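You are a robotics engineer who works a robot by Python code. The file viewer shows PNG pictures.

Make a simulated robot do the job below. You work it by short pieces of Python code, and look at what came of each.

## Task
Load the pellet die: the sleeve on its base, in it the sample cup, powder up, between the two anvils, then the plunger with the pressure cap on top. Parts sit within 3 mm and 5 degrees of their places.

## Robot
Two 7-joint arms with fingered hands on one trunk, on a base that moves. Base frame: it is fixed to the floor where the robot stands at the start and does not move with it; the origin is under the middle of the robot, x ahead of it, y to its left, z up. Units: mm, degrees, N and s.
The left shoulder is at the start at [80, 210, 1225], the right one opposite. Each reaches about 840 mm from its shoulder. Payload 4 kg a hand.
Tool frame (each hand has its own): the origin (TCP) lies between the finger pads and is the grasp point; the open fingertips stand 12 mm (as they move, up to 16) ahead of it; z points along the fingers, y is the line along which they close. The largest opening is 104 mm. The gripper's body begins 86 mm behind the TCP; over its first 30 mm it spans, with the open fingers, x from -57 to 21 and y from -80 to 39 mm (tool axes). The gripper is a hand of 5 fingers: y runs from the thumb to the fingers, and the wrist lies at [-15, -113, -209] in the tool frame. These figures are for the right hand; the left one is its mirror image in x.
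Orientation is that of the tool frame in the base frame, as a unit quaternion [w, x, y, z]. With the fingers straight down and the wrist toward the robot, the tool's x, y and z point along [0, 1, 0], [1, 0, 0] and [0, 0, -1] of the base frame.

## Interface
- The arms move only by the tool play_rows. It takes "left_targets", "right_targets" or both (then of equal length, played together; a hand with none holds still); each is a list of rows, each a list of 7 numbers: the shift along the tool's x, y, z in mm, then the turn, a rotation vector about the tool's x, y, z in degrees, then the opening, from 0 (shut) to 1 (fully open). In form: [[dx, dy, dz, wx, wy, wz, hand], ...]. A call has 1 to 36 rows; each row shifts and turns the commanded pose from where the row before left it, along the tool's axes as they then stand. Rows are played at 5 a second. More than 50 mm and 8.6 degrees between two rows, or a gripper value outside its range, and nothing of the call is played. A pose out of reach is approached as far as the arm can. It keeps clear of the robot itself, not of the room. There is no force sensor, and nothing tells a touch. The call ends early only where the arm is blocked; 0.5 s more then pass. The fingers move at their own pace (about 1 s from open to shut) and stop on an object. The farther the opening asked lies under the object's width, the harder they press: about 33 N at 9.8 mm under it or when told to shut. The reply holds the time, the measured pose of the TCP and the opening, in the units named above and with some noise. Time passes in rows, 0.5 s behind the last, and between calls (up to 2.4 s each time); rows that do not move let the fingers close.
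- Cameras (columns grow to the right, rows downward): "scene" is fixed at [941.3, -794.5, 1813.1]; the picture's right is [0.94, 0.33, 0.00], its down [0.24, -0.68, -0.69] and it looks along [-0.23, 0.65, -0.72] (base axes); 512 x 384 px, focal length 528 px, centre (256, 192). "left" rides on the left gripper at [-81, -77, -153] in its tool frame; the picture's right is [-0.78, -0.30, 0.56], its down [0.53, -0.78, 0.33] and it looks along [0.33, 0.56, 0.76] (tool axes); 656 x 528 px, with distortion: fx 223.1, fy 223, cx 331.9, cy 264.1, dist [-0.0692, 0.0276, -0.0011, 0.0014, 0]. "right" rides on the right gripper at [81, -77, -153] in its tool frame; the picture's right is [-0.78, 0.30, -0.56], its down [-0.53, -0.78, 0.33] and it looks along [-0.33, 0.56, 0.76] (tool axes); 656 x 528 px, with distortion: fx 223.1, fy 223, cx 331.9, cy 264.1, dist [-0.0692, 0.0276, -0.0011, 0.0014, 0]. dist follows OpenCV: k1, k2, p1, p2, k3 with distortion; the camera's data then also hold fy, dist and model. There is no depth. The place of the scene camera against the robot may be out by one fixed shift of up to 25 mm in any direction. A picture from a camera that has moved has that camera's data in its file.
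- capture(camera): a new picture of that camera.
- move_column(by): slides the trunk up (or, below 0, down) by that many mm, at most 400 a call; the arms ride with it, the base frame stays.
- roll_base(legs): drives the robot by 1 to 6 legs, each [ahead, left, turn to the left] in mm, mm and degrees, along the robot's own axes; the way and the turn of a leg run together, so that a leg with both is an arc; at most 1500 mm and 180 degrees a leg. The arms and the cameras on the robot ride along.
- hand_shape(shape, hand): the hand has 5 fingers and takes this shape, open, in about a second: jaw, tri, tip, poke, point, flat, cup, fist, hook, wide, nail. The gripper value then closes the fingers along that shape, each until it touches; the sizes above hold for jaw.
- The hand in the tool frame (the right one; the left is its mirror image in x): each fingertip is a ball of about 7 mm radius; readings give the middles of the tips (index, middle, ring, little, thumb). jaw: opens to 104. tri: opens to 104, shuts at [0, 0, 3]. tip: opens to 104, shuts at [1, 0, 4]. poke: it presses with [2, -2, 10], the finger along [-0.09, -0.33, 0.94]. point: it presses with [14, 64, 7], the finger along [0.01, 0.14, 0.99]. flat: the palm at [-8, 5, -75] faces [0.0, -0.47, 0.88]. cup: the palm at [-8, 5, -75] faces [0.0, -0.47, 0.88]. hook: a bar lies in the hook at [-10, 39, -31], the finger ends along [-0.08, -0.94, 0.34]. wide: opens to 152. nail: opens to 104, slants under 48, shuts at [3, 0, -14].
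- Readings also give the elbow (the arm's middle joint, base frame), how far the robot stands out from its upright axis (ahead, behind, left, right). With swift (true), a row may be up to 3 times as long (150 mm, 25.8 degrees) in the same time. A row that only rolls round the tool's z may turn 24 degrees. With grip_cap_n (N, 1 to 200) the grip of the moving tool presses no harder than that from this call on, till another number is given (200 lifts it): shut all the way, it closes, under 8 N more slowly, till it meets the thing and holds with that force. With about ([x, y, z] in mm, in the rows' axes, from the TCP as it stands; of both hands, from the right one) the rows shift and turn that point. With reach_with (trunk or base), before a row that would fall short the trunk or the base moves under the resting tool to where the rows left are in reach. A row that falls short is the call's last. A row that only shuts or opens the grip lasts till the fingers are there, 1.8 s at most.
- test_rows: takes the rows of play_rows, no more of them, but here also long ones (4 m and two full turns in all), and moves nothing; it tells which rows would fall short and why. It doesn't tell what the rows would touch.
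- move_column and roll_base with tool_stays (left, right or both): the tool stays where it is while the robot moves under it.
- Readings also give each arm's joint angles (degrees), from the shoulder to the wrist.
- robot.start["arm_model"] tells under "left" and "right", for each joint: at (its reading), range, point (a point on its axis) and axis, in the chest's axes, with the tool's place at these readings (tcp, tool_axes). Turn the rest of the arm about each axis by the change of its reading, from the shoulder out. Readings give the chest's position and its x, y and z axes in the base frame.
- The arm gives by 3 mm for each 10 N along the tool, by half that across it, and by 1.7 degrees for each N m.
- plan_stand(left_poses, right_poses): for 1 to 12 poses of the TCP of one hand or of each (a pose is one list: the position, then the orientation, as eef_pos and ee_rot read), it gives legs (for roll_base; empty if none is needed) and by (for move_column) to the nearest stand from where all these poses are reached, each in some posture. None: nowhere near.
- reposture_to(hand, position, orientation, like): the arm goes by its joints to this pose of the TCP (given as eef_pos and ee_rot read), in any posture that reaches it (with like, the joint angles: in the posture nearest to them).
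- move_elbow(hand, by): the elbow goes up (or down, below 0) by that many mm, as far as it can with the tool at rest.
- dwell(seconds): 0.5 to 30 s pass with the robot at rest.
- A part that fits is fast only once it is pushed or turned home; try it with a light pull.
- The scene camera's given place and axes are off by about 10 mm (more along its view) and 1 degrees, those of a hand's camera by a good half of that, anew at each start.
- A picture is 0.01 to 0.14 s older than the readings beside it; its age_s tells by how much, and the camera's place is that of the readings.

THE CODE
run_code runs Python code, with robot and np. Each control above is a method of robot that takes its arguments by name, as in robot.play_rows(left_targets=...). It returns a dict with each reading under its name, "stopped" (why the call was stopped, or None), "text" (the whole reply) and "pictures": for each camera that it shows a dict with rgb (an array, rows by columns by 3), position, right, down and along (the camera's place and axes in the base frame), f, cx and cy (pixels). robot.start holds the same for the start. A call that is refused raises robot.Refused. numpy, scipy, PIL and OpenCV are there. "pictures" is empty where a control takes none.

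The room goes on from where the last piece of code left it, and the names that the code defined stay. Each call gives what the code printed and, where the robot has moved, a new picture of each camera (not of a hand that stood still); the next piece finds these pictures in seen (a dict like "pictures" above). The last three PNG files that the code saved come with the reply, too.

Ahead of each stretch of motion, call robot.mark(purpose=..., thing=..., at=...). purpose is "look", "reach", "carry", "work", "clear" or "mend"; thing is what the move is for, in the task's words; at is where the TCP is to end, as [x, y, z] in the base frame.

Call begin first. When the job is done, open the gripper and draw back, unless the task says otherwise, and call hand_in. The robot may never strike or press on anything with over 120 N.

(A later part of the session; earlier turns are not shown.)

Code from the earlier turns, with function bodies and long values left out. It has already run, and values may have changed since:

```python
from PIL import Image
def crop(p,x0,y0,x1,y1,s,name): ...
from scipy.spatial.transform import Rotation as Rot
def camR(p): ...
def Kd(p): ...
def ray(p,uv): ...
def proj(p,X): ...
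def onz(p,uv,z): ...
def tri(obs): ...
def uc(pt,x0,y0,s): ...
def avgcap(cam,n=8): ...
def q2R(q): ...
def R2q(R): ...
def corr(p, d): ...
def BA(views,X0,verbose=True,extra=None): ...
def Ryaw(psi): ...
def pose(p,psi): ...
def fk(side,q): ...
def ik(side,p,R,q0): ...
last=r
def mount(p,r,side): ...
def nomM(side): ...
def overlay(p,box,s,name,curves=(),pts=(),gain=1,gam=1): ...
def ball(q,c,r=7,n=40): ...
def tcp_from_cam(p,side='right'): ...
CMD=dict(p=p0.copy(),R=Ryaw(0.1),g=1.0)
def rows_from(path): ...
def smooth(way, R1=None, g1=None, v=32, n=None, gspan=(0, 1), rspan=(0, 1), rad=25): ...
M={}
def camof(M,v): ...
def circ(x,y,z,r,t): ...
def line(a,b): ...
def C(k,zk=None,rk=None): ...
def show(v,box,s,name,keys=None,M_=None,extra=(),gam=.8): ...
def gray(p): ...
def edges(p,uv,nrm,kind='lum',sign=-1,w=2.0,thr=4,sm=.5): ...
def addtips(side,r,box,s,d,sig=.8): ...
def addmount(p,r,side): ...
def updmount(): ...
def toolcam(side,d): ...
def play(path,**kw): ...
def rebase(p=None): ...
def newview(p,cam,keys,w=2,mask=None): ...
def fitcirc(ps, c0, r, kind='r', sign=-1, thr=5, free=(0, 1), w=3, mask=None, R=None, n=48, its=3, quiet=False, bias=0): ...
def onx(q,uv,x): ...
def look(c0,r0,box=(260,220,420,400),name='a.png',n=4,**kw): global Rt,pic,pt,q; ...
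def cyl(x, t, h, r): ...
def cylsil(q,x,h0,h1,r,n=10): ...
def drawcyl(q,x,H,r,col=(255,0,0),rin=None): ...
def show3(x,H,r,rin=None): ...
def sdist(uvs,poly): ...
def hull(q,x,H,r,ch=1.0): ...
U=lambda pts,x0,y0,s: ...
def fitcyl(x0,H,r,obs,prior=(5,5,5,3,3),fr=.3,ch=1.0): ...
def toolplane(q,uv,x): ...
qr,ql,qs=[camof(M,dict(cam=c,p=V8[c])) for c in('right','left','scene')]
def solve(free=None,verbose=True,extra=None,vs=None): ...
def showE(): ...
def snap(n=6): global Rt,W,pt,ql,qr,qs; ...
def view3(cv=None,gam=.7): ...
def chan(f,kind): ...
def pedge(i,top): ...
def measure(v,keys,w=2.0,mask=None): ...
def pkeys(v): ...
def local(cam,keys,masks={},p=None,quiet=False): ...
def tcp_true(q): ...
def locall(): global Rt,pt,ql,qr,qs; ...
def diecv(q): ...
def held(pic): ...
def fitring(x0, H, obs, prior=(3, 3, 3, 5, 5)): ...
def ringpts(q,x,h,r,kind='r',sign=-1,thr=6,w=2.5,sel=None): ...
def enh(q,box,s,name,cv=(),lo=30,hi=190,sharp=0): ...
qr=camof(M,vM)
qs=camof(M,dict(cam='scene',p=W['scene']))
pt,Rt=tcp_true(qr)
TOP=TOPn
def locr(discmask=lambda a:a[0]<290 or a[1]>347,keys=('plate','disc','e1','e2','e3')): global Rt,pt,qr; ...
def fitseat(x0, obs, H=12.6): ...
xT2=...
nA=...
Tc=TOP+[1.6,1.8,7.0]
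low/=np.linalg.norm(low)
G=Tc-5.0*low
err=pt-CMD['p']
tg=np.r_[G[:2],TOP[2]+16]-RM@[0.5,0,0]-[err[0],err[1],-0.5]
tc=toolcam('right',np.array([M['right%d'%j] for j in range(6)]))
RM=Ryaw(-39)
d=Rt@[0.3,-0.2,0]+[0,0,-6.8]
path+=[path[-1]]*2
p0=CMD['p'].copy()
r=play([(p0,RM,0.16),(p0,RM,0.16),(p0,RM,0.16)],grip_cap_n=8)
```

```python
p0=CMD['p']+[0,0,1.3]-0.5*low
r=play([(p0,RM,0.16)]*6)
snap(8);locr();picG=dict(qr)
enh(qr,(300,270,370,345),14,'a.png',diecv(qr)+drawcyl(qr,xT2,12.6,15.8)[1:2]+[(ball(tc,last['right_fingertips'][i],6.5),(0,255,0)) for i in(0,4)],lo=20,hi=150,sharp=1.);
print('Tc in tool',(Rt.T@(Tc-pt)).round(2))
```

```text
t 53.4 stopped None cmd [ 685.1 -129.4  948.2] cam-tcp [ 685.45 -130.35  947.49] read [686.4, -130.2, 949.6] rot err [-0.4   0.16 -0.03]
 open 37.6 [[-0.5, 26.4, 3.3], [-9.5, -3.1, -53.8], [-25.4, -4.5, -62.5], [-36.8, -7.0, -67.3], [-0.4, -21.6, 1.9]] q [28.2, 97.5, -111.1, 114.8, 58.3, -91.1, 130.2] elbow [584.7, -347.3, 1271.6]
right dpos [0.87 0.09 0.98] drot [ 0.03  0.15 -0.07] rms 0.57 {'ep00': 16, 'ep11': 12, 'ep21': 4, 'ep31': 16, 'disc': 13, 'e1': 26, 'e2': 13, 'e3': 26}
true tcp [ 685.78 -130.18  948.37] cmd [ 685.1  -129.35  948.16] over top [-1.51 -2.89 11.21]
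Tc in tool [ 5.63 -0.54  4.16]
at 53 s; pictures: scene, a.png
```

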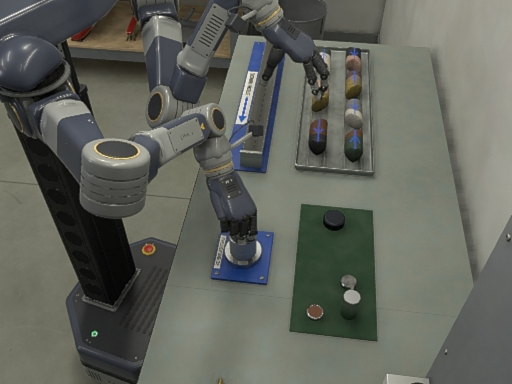

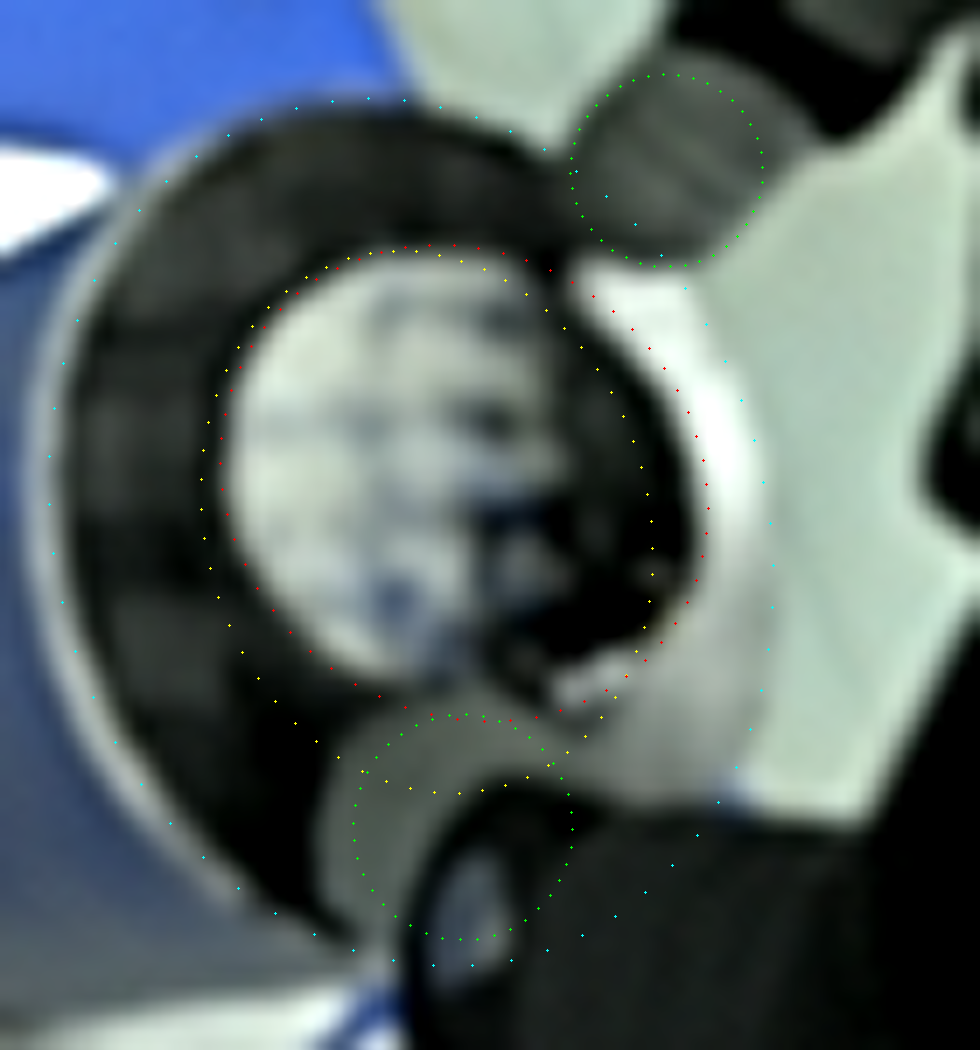

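```python
RM2=RM@Rot.from_euler('x',-1.5,degrees=True).as_matrix();c=np.array([0,-21.6,3.])
p0=CMD['p']+RM@c-RM2@c
r=play([(p0,RM2,0.16)]*7)
snap(8);locr();picG=dict(qr)
enh(qr,(300,270,370,345),14,'a.png',diecv(qr)+drawcyl(qr,xT2,12.6,15.8)[1:2]+[(ball(tc,last['right_fingertips'][i],6.5),(0,255,0)) for i in(0,4)],lo=20,hi=150,sharp=1.);
print('Tc in tool',(Rt.T@(Tc-pt)).round(2))
```

```text
t 54.9 stopped None cmd [ 685.  -129.3  948.7] cam-tcp [ 684.95 -128.96  949.7 ] read [684.3, -129.9, 950.4] rot err [ 0.13 -0.01 -0.06]
 open 26.8 [[1.5, 20.5, 4.6], [-9.6, -3.2, -54.4], [-25.1, -6.3, -62.2], [-37.1, -7.2, -68.1], [-0.2, -19.2, 2.4]] q [27.5, 97.4, -111.6, 115.5, 57.1, -92.1, 131.8] elbow [582.3, -345.5, 1271.0]
right dpos [ 0.04 -0.33 -0.67] drot [-0.08  0.19 -0.03] rms 0.43 {'ep00': 16, 'ep11': 13, 'ep31': 16, 'disc': 14, 'e1': 27, 'e2': 14, 'e3': 26, 'ep21': 3}
true tcp [ 684.41 -129.51  949.2 ] cmd [ 685.03 -129.3   948.73] over top [-2.88 -2.22 12.03]
Tc in tool [5.95 0.82 5.04]
at 55 s; pictures: scene, right, a.png
```

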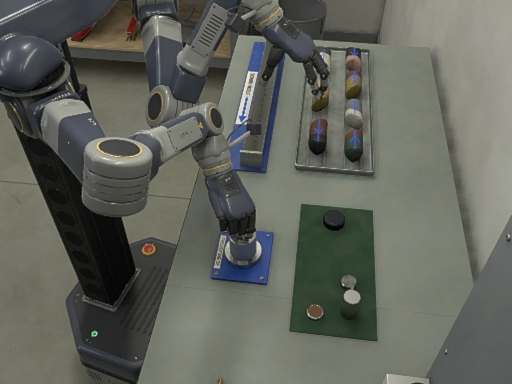

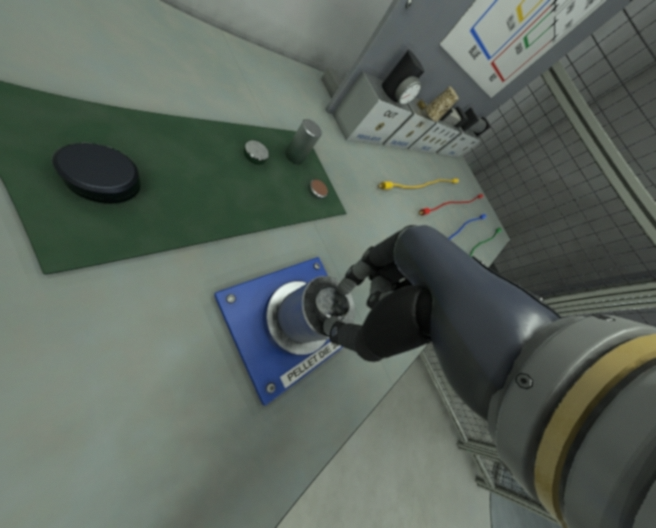

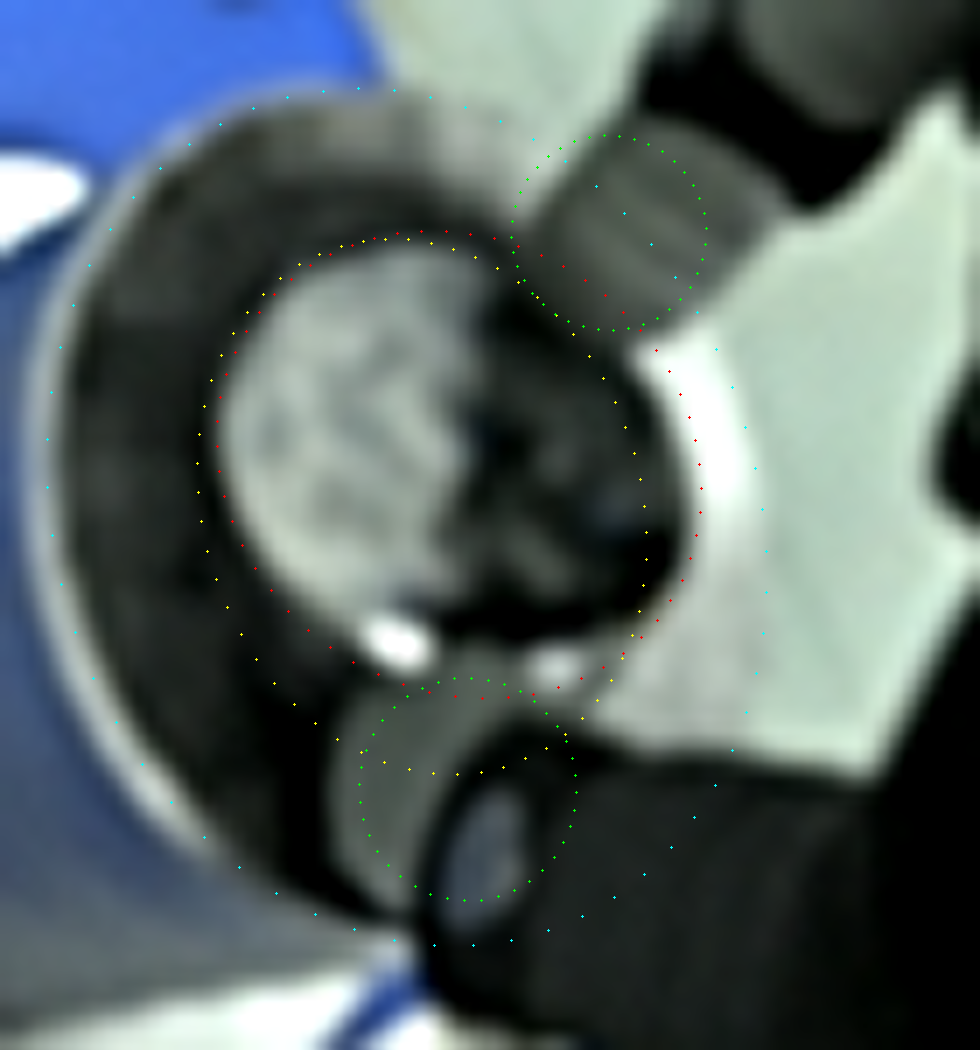

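```python
W2=avgcap('right',24);qr['f32']=W2['f32'];picG=dict(qr)
er=U([(400,243),(330,262),(265,320),(225,410),(228,490),(265,570),(320,620),(640,360),(680,420),(695,490),(685,560),(650,615)],300,270,14)
eh=U([(395,643),(555,665)],300,270,14)
for rr,hh in((15.8,12.0),(15.4,12.2)): xT3,nA=fitseat(xT2,[(qr,er,rr,hh,.5),(qr,eh,15.3,12.3,.5)])
enh(qr,(310,280,360,330),20,'a.png',diecv(qr)+drawcyl(qr,xT3,12.6,15.8),lo=15,hi=150,sharp=1.5);enh(qr,(310,280,360,330),20,'b.png',lo=10,hi=110,sharp=1.5);
print(Rt.T@nA)
```

```text
foot [-1.96 -0.97 -5.14] top centre [2.27 1.29 6.51] tilt 22.4 toward 28.1 sd [0.38 0.36 0.54 1.56 1.96] rms 0.53
foot [-1.86 -1.16 -4.57] top centre [2.22 1.71 7.  ] tilt 23.3 toward 35.2 sd [0.4  0.36 0.59 1.87 2.13] rms 0.62
[ 0.38015505  0.12882329 -0.91590758]
at 55 s; pictures: a.png, b.png
```

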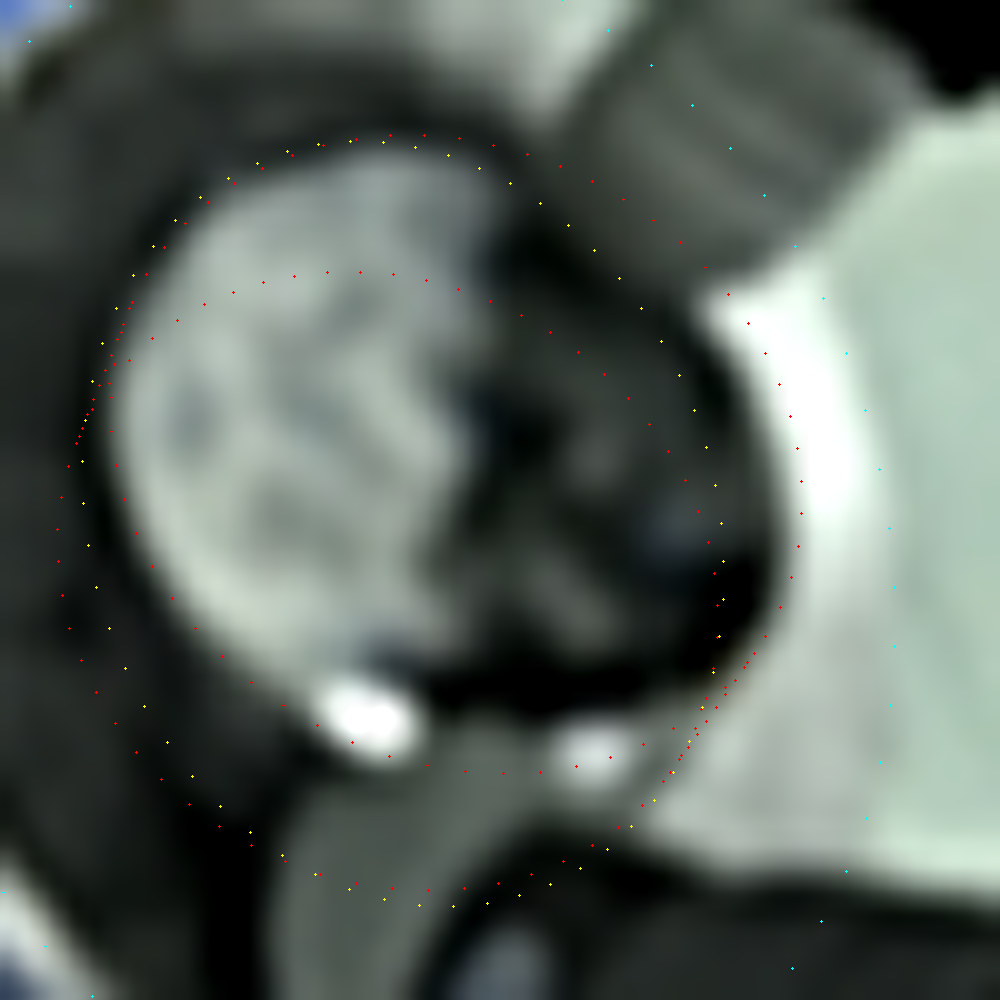

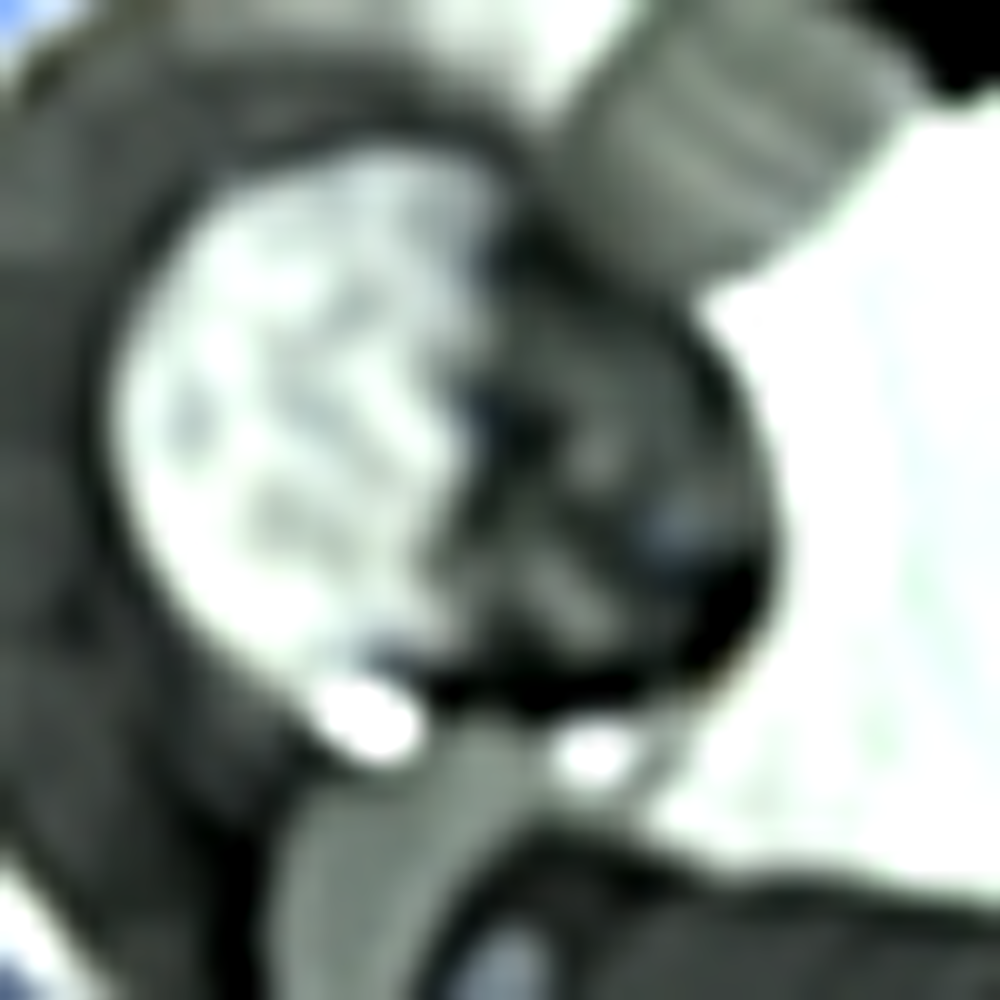

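```python
az=np.radians(31.5);a0=22.5;low=np.array([np.cos(az),np.sin(az),0]);ax=np.cross([0,0,1.],low)
nA=np.array([0,0,1.])*np.cos(np.radians(a0))+low*np.sin(np.radians(a0))
F0=TOP+[-1.9,-1.07,-4.85]
hi=-(low*np.cos(np.radians(a0))-np.array([0,0,1.])*np.sin(np.radians(a0)))
L0=F0+15.8*hi;print('L',(L0-TOP).round(2),(L0-TOP)@low)
err=pt-CMD['p'];pM0,RM0=CMD['p'].copy(),CMD['R'].copy();ptM0,RtM0=pt.copy(),Rt.copy()
offM=Rt.T@(F0-pt);nM=Rt.T@nA
def lev(th,shift=np.zeros(3)):
    Q=Rot.from_rotvec(-ax*np.radians(th)).as_matrix()
    return (L0+Q@(pM0+err-L0)-err+shift,Q@RM0,0.16)
path=[lev(a) for a in(1.5,4,7,10,13,16,19,21.5,22.5)]
tr=robot.test_rows(right_targets=rows_from(path));print(tr['text'])
for p_,R_,g_ in path[::2]:
    w=p_+R_@[-15,-113,-209];print(w.round(),np.linalg.norm(w-last['left_elbow']).round())
```

```text
L [-14.35  -8.7    1.2 ] -16.776386390197118
every row is in reach
right fingertips at the last pose, as now bent (base frame): [[696.0, -144.0, 953.0], [653.0, -147.0, 1000.0], [639.0, -158.0, 1000.0], [630.0, -167.0, 1002.0], [666.0, -120.0, 948.0]]
[ 579.  -69. 1154.] 118.0
[ 561.  -80. 1148.] 110.0
[ 543.  -91. 1140.] 105.0
[ 525. -102. 1130.] 105.0
[ 515. -108. 1123.] 107.0
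at 55 s; pictures: scene
```

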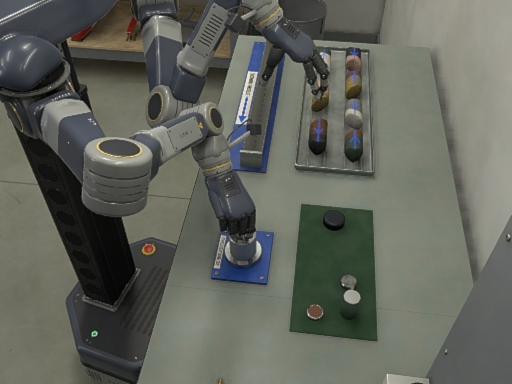

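```python
def lev(th,yaw,shift=np.zeros(3)):
    Q=Rot.from_rotvec(-ax*np.radians(th)).as_matrix();Z=Rot.from_euler('z',yaw,degrees=True).as_matrix()
    p=L0+Q@(pM0+err-L0)+shift
    return (TOP+Z@(p-TOP)-err,Z@Q@RM0,0.16)
path=[lev(a,y,np.array([0,0,z])) for a,y,z in((1,.5,.2),(3,2.5,.4),(6,5.5,.5),(9,8.5,.5),(11,10.5,.5),(12,12,.5),(12,12,.5),(12,12,.5))]
for p_,R_,g_ in path[::2]:
    w=p_+R_@[-15,-113,-209];print(w.round(),np.linalg.norm(w-last['left_elbow']).round())
r=play(path)
snap(16);locr()
def heldpose(off,n):
    F=pt+Rt@off;nn=Rt@n;rv=np.cross([0,0,1.],nn);rv=rv/np.linalg.norm(rv)*np.degrees(np.arccos(nn[2]));print('foot',(F-TOP).round(2),'tilt',rv.round(1));return np.r_[F,rv[:2]]
xh=heldpose(offM,nM)
a=enh(qr,(305,270,365,335),12,None,diecv(qr)+drawcyl(qr,xh,12.6,15.8)[1:2],lo=15,hi=150,sharp=1.5);b=enh(picG,(305,270,365,335),12,None,drawcyl(qr,xh,12.6,15.8)[1:2],lo=15,hi=150,sharp=1.5)
Image.fromarray(np.hstack([b,a])).save('a.png');enh(W['scene'],(222,205,266,256),20,'c.png',lo=10,hi=200);
```

```text
[ 580.  -69. 1154.] 119.0
[ 560.  -90. 1150.] 117.0
[ 544. -114. 1143.] 125.0
[ 541. -120. 1142.] 129.0
t 57.0 stopped None cmd [ 683.7 -131.6  951.7] cam-tcp [ 682.67 -132.03  953.32] read [682.6, -131.3, 953.2] rot err [-0.44  0.29 -0.14]
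 open 16.6 [[1.0, 14.0, 4.4], [-9.6, -3.2, -54.4], [-25.1, -6.3, -62.2], [-36.1, -6.8, -67.4], [0.0, -15.6, 3.4]] q [38.3, 98.5, -117.4, 126.8, 37.0, -79.6, 134.2] elbow [550.1, -385.5, 1272.6]
right dpos [0.14 0.65 0.14] drot [0.02 0.27 0.  ] rms 0.46 {'ep00': 16, 'ep11': 16, 'ep31': 16, 'disc': 17, 'e1': 23, 'e3': 28}
true tcp [ 682.07 -131.32  953.18] cmd [ 683.71 -131.59  951.73] over top [-5.22 -4.03 16.01]
foot [-2.08 -0.43 -0.25] tilt [-7.6  8.   0. ]
at 57 s; pictures: scene, right, a.png, c.png
```

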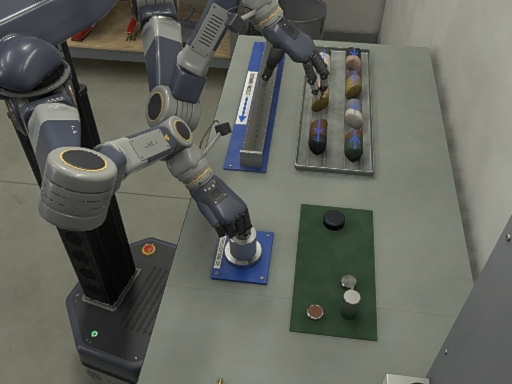

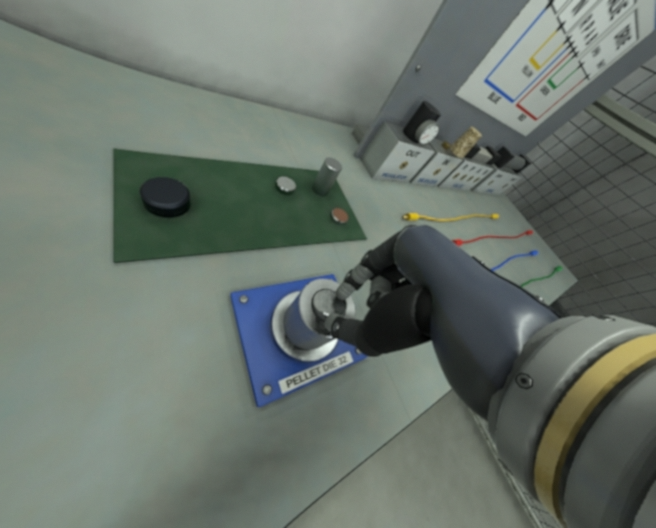

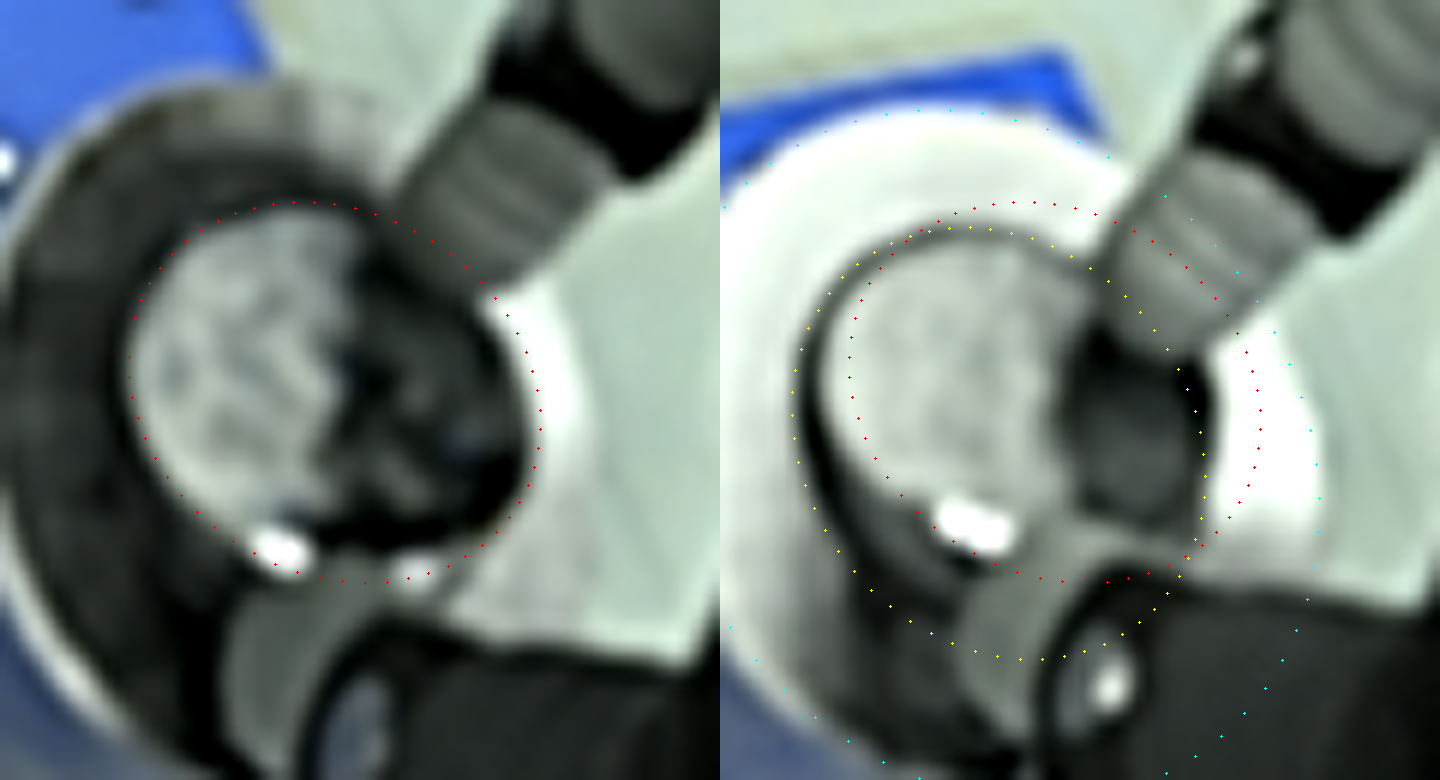

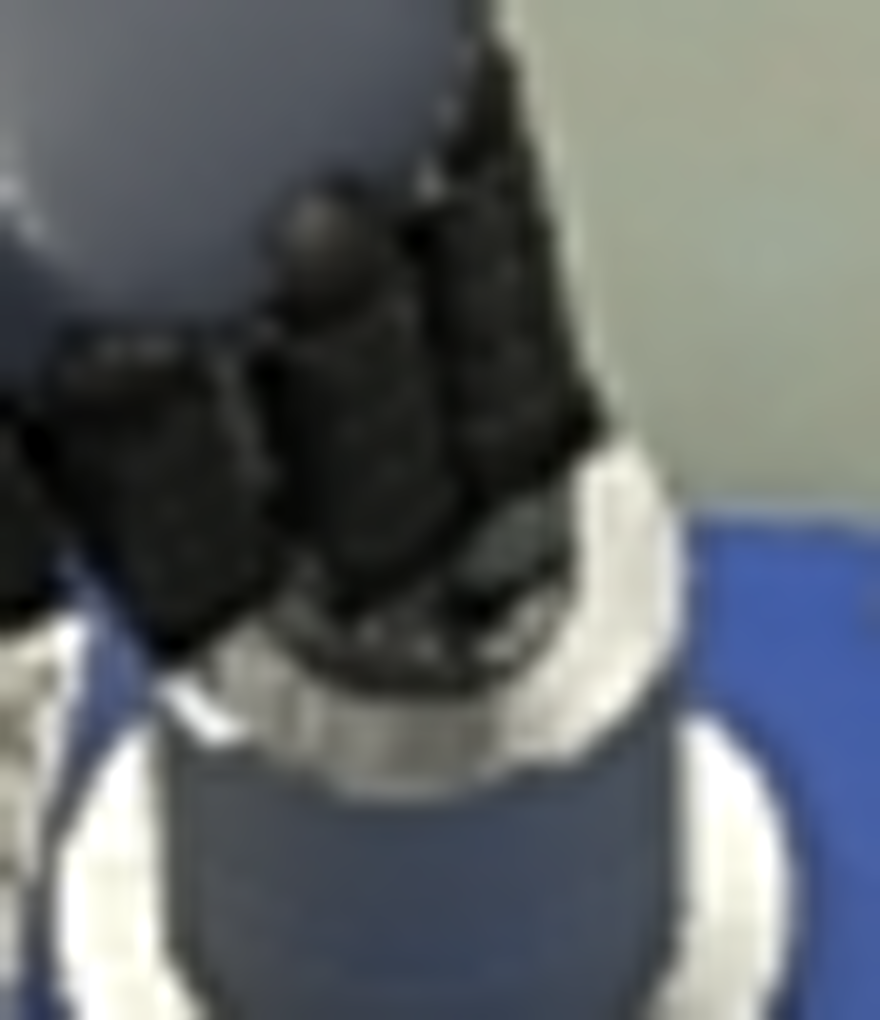

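```python
def discpts(Rd,H,ch,n=180):
    prof=[(Rd-ch,-H/2),(Rd,-H/2+ch)]+[(Rd,z) for z in np.linspace(-H/2+ch,H/2-ch,40)[1:]]+[(Rd-ch,H/2)]+[(Rd-ch*f,-H/2+ch*f*0+ch*(1-f)) for f in(.25,.5,.75)]
    t=np.linspace(0,2*np.pi,n,endpoint=False)
    return np.array([[r*np.cos(a),r*np.sin(a),z] for r,z in prof for a in t])
def rest(Pd,a,Rb,cb,H,Rd):
    c,s=np.cos(np.radians(a)),np.sin(np.radians(a));Q=Pd@np.array([[c,0,s],[0,1,0],[-s,0,c]]).T
    best=None
    for dx in np.arange(-1.5,2.5,.02):
        r=np.hypot(Q[:,0]+dx,Q[:,1]);g=np.where(r>Rb,np.minimum(r-Rb-cb,0),-99)-Q[:,2];z=g.max()
        if best is None or z<best[0]: best=(z,dx,g)
    z,dx,g=best;i=np.where((g>z-.06)&(Pd[:,0]<0))[0]
    ph=np.degrees(np.arctan2(np.abs(Pd[i,1]),-Pd[i,0])) if len(i) else np.array([np.nan])
    return z,dx,z+(Rd-1.5)*s+H/2*c,z+H/2*c,ph.min(),ph.max()
for Rd,H,ch,Rb,cb in[(15.8,12.6,0.01,16.4,0.01),(15.8,12.6,.01,16.4,1.2),(15.8,12.6,.7,16.4,1.2),(16,12.6,.7,16.5,1.2),(15.9,12,.01,16.3,1.2)]:
    Pd=discpts(Rd,H,ch);print(Rd,H,ch,Rb,cb)
    for a in(4,6,8,10,12,14,16,18,20,23,26,30,35):
        o=rest(Pd,a,Rb,cb,H,Rd)
        if o[0]>-50: print('   a',a,'com z %.2f dx %.2f highedge %.2f topcentre %.2f contact phi %.0f..%.0f'%o)
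```

```text
15.8 12.6 0.01 16.4 0.01
   a 8 com z -2.43 dx 0.14 highedge 5.80 topcentre 3.81 contact phi nan..nan
   a 10 com z -0.59 dx 0.26 highedge 8.09 topcentre 5.61 contact phi nan..nan
   a 12 com z 0.60 dx 0.38 highedge 9.73 topcentre 6.76 contact phi nan..nan
   a 14 com z 1.16 dx 0.46 highedge 10.73 topcentre 7.27 contact phi nan..nan
   a 16 com z 1.72 dx 0.54 highedge 11.72 topcentre 7.78 contact phi nan..nan
   a 18 com z 2.27 dx 0.58 highedge 12.69 topcentre 8.27 contact phi nan..nan
   a 20 com z 2.73 dx 0.60 highedge 13.54 topcentre 8.65 contact phi 54..54
   a 23 com z 3.08 dx 0.62 highedge 14.47 topcentre 8.88 contact phi 64..64
   a 26 com z 3.51 dx 0.56 highedge 15.44 topcentre 9.17 contact phi 72..72
   a 30 com z 3.81 dx 0.34 highedge 16.42 topcentre 9.27 contact phi 78..78
   a 35 com z 4.21 dx -0.02 highedge 17.58 topcentre 9.37 contact phi 84..84
15.8 12.6 0.01 16.4 1.2
   a 8 com z -3.60 dx 0.14 highedge 4.63 topcentre 2.64 contact phi nan..nan
   a 10 com z -1.78 dx 0.26 highedge 6.90 topcentre 4.42 contact phi nan..nan
   a 12 com z -0.59 dx 0.38 highedge 8.54 topcentre 5.57 contact phi nan..nan
   a 14 com z 0.02 dx 0.46 highedge 9.59 topcentre 6.13 contact phi nan..nan
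   a 16 com z 0.60 dx 0.54 highedge 10.60 topcentre 6.66 contact phi nan..nan
   a 18 com z 1.13 dx 0.58 highedge 11.54 topcentre 7.12 contact phi nan..nan
   a 20 com z 1.54 dx 0.60 highedge 12.35 topcentre 7.46 contact phi 54..54
   a 23 com z 1.92 dx 0.60 highedge 13.31 topcentre 7.72 contact phi 64..64
   a 26 com z 2.32 dx 0.56 highedge 14.25 topcentre 7.98 contact phi 72..72
   a 30 com z 2.65 dx 0.38 highedge 15.26 topcentre 8.11 contact phi 78..78
   a 35 com z 3.05 dx 0.10 highedge 16.42 topcentre 8.21 contact phi 84..84
15.8 12.6 0.7 16.4 1.2
   a 8 com z -4.24 dx 0.04 highedge 3.99 topcentre 2.00 contact phi nan..nan
   a 10 com z -2.53 dx 0.14 highedge 6.15 topcentre 3.67 contact phi nan..nan
   a 12 com z -1.41 dx 0.22 highedge 7.73 topcentre 4.76 contact phi nan..nan
   a 14 com z -0.55 dx 0.30 highedge 9.02 topcentre 5.56 contact phi nan..nan
   a 16 com z 0.02 dx 0.34 highedge 10.02 topcentre 6.07 contact phi nan..nan
   a 18 com z 0.55 dx 0.36 highedge 10.96 topcentre 6.54 contact phi 42..42
   a 20 com z 0.89 dx 0.38 highedge 11.70 topcentre 6.81 contact phi nan..nan
   a 23 com z 1.27 dx 0.32 highedge 12.66 topcentre 7.07 contact phi 64..64
   a 26 com z 1.71 dx 0.24 highedge 13.64 topcentre 7.37 contact phi 72..72
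   a 30 com z 2.05 dx 0.04 highedge 14.65 topcentre 7.50 contact phi 78..78
   a 35 com z 2.16 dx -0.02 highedge 15.52 topcentre 7.32 contact phi 82..82
16 12.6 0.7 16.5 1.2
   a 8 com z -2.79 dx 0.14 highedge 5.47 topcentre 3.45 contact phi nan..nan
   a 10 com z -1.37 dx 0.24 highedge 7.35 topcentre 4.83 contact phi nan..nan
   a 12 com z -0.50 dx 0.32 highedge 8.67 topcentre 5.66 contact phi nan..nan
   a 14 com z 0.09 dx 0.38 highedge 9.71 topcentre 6.20 contact phi nan..nan
   a 16 com z 0.66 dx 0.44 highedge 10.71 topcentre 6.72 contact phi nan..nan
   a 18 com z 1.17 dx 0.46 highedge 11.64 topcentre 7.16 contact phi nan..nan
   a 20 com z 1.47 dx 0.46 highedge 12.34 topcentre 7.39 contact phi nan..nan
   a 23 com z 1.82 dx 0.44 highedge 13.28 topcentre 7.62 contact phi nan..nan
   a 26 com z 2.14 dx 0.36 highedge 14.16 topcentre 7.80 contact phi nan..nan
   a 30 com z 2.46 dx 0.14 highedge 15.16 topcentre 7.91 contact phi nan..nan
   a 35 com z 2.50 dx -0.04 highedge 15.98 topcentre 7.66 contact phi 84..84
15.9 12 0.01 16.3 1.2
   a 6 com z -3.03 dx 0.14 highedge 4.44 topcentre 2.94 contact phi nan..nan
   a 8 com z -0.96 dx 0.28 highedge 6.98 topcentre 4.98 contact phi nan..nan
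   a 10 com z -0.05 dx 0.40 highedge 8.36 topcentre 5.86 contact phi nan..nan
   a 12 com z 0.79 dx 0.50 highedge 9.66 topcentre 6.66 contact phi nan..nan
   a 14 com z 1.35 dx 0.58 highedge 10.65 topcentre 7.17 contact phi nan..nan
   a 16 com z 1.86 dx 0.64 highedge 11.60 topcentre 7.63 contact phi nan..nan
   a 18 com z 2.13 dx 0.68 highedge 12.29 topcentre 7.84 contact phi nan..nan
   a 20 com z 2.39 dx 0.70 highedge 12.95 topcentre 8.02 contact phi nan..nan
   a 23 com z 2.63 dx 0.66 highedge 13.77 topcentre 8.15 contact phi 74..74
   a 26 com z 2.78 dx 0.58 highedge 14.48 topcentre 8.17 contact phi 78..78
   a 30 com z 3.16 dx 0.46 highedge 15.56 topcentre 8.36 contact phi 84..84
   a 35 com z 3.41 dx 0.16 highedge 16.59 topcentre 8.33 contact phi 88..88
at 57 s; pictures: none, as the robot has not moved
```

```python
Rg=Ryaw(20);p0=CMD['p'].copy()
ballp=TOP-low*9+[0,0,27]
tg=ballp-Rg@[1,17,4.4]
robot.mark(purpose='mend',thing='first anvil',at=tg.tolist())
path=smooth([p0+[0,0,15],tg+[0,0,3],tg],Rg,0.21,n=13,rspan=(.15,1),gspan=(0,.15),rad=6);path+=[path[-1]]
print([ (a-TOP).round().tolist() for a,_,_ in path])
r=play(path)
snap(12);locall()
enh(qr,(295,255,365,330),14,'a.png',diecv(qr),lo=15,hi=150,sharp=1.5);enh(ql,(550,238,620,293),17,'b.png',diecv(ql),lo=20,hi=190,sharp=.5);enh(qs,(222,212,266,256),22,'c.png',diecv(qs),lo=10,hi=200);
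```

```text
[[-4.0, -4.0, 15.0], [-4.0, -4.0, 17.0], [-4.0, -4.0, 20.0], [-4.0, -4.0, 23.0], [-4.0, -4.0, 27.0], [-6.0, -5.0, 30.0], [-10.0, -7.0, 31.0], [-14.0, -8.0, 32.0], [-17.0, -9.0, 33.0], [-20.0, -10.0, 34.0], [-23.0, -11.0, 34.0], [-23.0, -11.0, 32.0], [-23.0, -11.0, 31.0], [-23.0, -11.0, 31.0]]
t 59.9 stopped None cmd [ 664.  -138.8  968.6] cam-tcp [ 663.03 -139.87  968.1 ] read [663.5, -138.1, 968.6] rot err [-0.41  0.1  -0.06]
 open 24.0 [[0.4, 18.2, 2.9], [-9.1, -4.2, -47.7], [-25.3, -6.3, -55.9], [-36.5, -8.8, -61.8], [-0.1, -18.1, 2.6]] q [60.1, 99.7, -107.8, 126.9, 51.7, -48.5, 64.6] elbow [461.3, -453.5, 1278.6]
right dpos [0.35 0.87 0.98] drot [0.07 0.07 0.  ] rms 0.45 {'ep00': 16, 'ep10': 16, 'ep21': 9, 'ep31': 7, 'disc': 15, 'e1': 15, 'e3': 22, 'e4': 30}
left dpos [ 0.3  -1.01 -0.56] drot [ 0.   -0.03 -0.11] rms 0.33 {'ep00': 16, 'ep11': 12, 'ep21': 10, 'ep31': 16, 'disc': 17, 'e1': 20, 'e4': 30}
scene dpos [-0. -0.  0.] drot [-0.  0.  0.] rms 0.46 {'ep01': 6, 'ep11': 5, 'ep20': 16, 'ep30': 16, 'disc': 11, 'e1': 30, 'e2': 30, 'e3': 30, 'e4': 30}
true tcp [ 663.17 -138.8   968.87] cmd [ 663.98 -138.75  968.57] rot [-0.34  0.18 -0.06]
at 60 s; pictures: scene, right, a.png, b.png, c.png
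```

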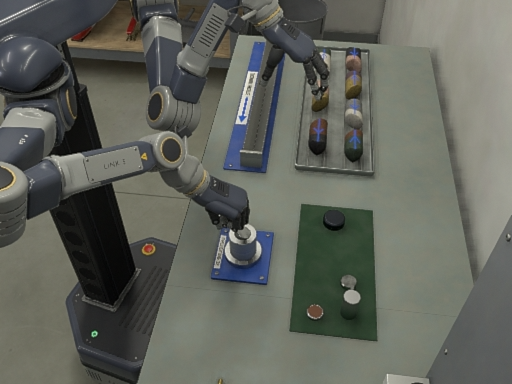

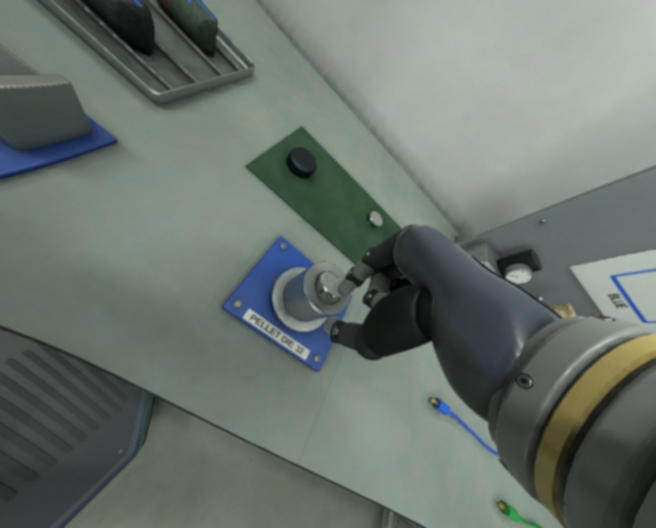

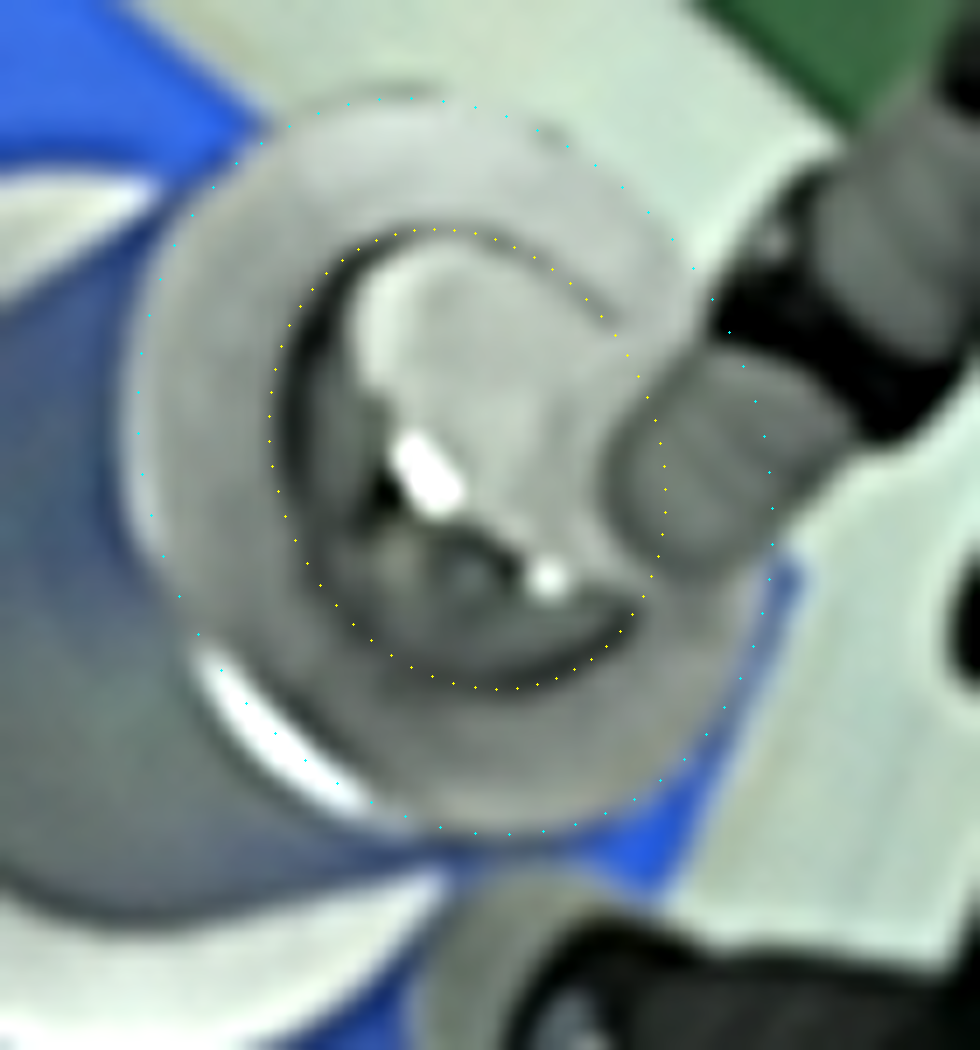

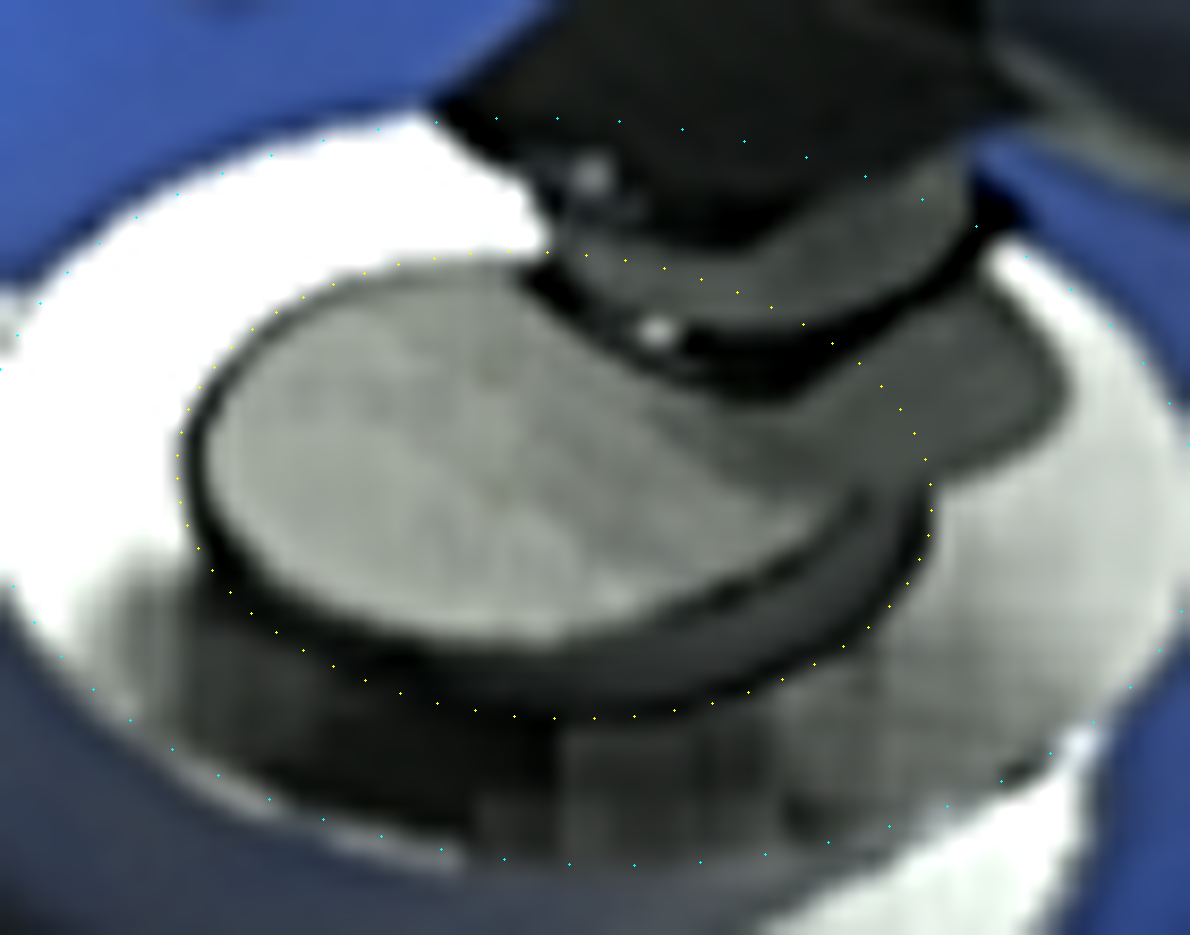

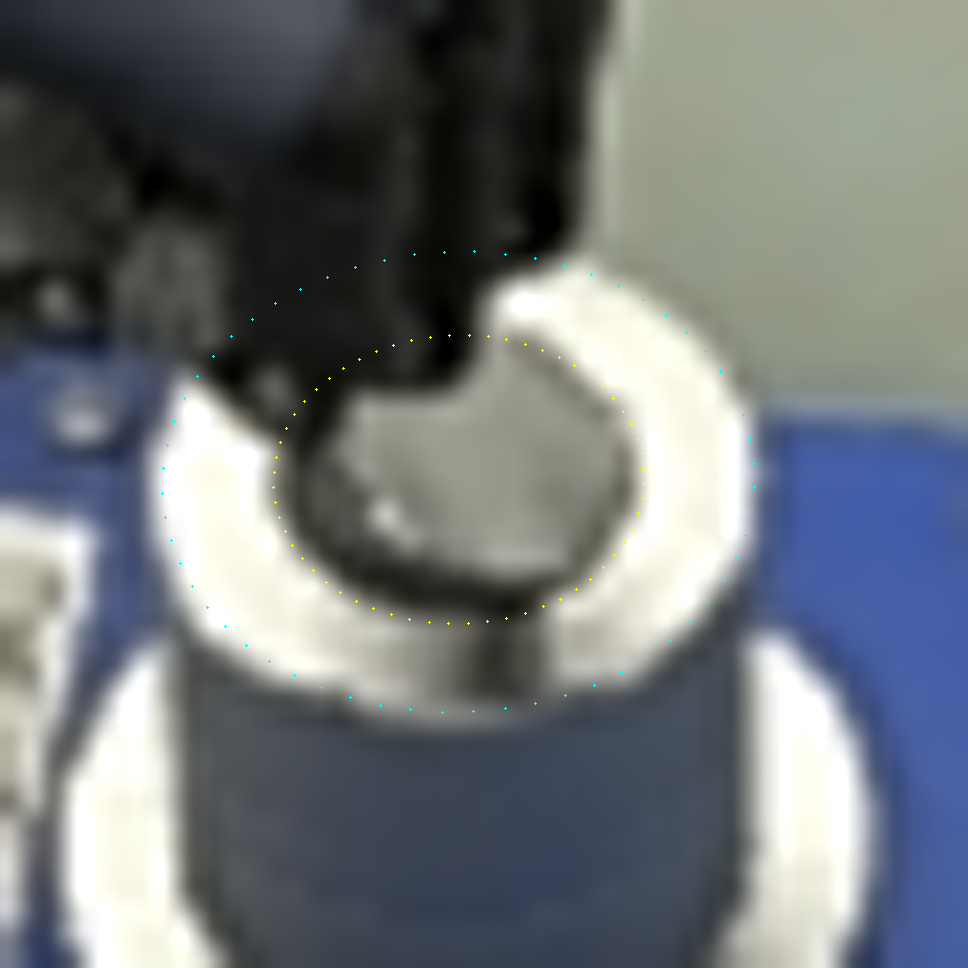

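```python
er=U([(440,238),(380,265),(350,320),(370,400),(425,475),(490,530),(548,578),(620,585),(520,255),(590,315)],295,255,14)
el=U([(205,450),(230,540),(320,605),(450,640),(560,645),(680,605),(780,560),(850,495),(260,350),(350,295),(470,275)],550,238,17)
es=U([(335,445),(385,515),(450,565),(520,578),(580,555),(625,470),(600,400),(530,345)],222,212,22)
xT4=fitring(xT3,12.6,[(qr,er,15.4,12.2,.5),(ql,el,15.4,12.2,.4),(qs,es,15.4,12.2,.4)],prior=(6,6,6,20,20))
nA=Rot.from_rotvec(np.radians([xT4[3],xT4[4],0])).as_matrix()[:,2];Tc=xT4[:3]+12.6*nA
print('tilt',np.degrees(np.arccos(nA[2])),'toward',np.degrees(np.arctan2(nA[1],nA[0])),'top centre',Tc-TOP,'com',Tc-6.3*nA-TOP)
# the index tip, seen in the right picture
print('index ball',pt+Rt@last['right_fingertips'][0]-TOP)
bc=lambda q:[(ball(q,pt+Rt@last['right_fingertips'][0],6.5),(0,255,0))]
enh(qr,(295,255,365,330),14,'a.png',bc(qr)+drawcyl(qr,xT4,12.6,15.8),lo=15,hi=150,sharp=1.5);enh(ql,(550,238,620,293),17,'b.png',bc(ql)+drawcyl(ql,xT4,12.6,15.8),lo=20,hi=190,sharp=.5);
```

```text
fit [ 684.74 -128.19  931.56   -9.16   21.64] sd [0.33 0.51 0.45 1.73 1.13] rms 0.78 | tool [ 2.78 24.08 37.18] | off bore [-2.55 -0.9  -5.61]
tilt 23.496028972383023 toward 22.950276782068357 top centre [2.07830313 1.0616862  5.94848739] com [-0.23459695  0.08228636  0.17083483]
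index ball [-7.15361066 -4.9365257  28.71158888]
at 60 s; pictures: a.png, b.png
```

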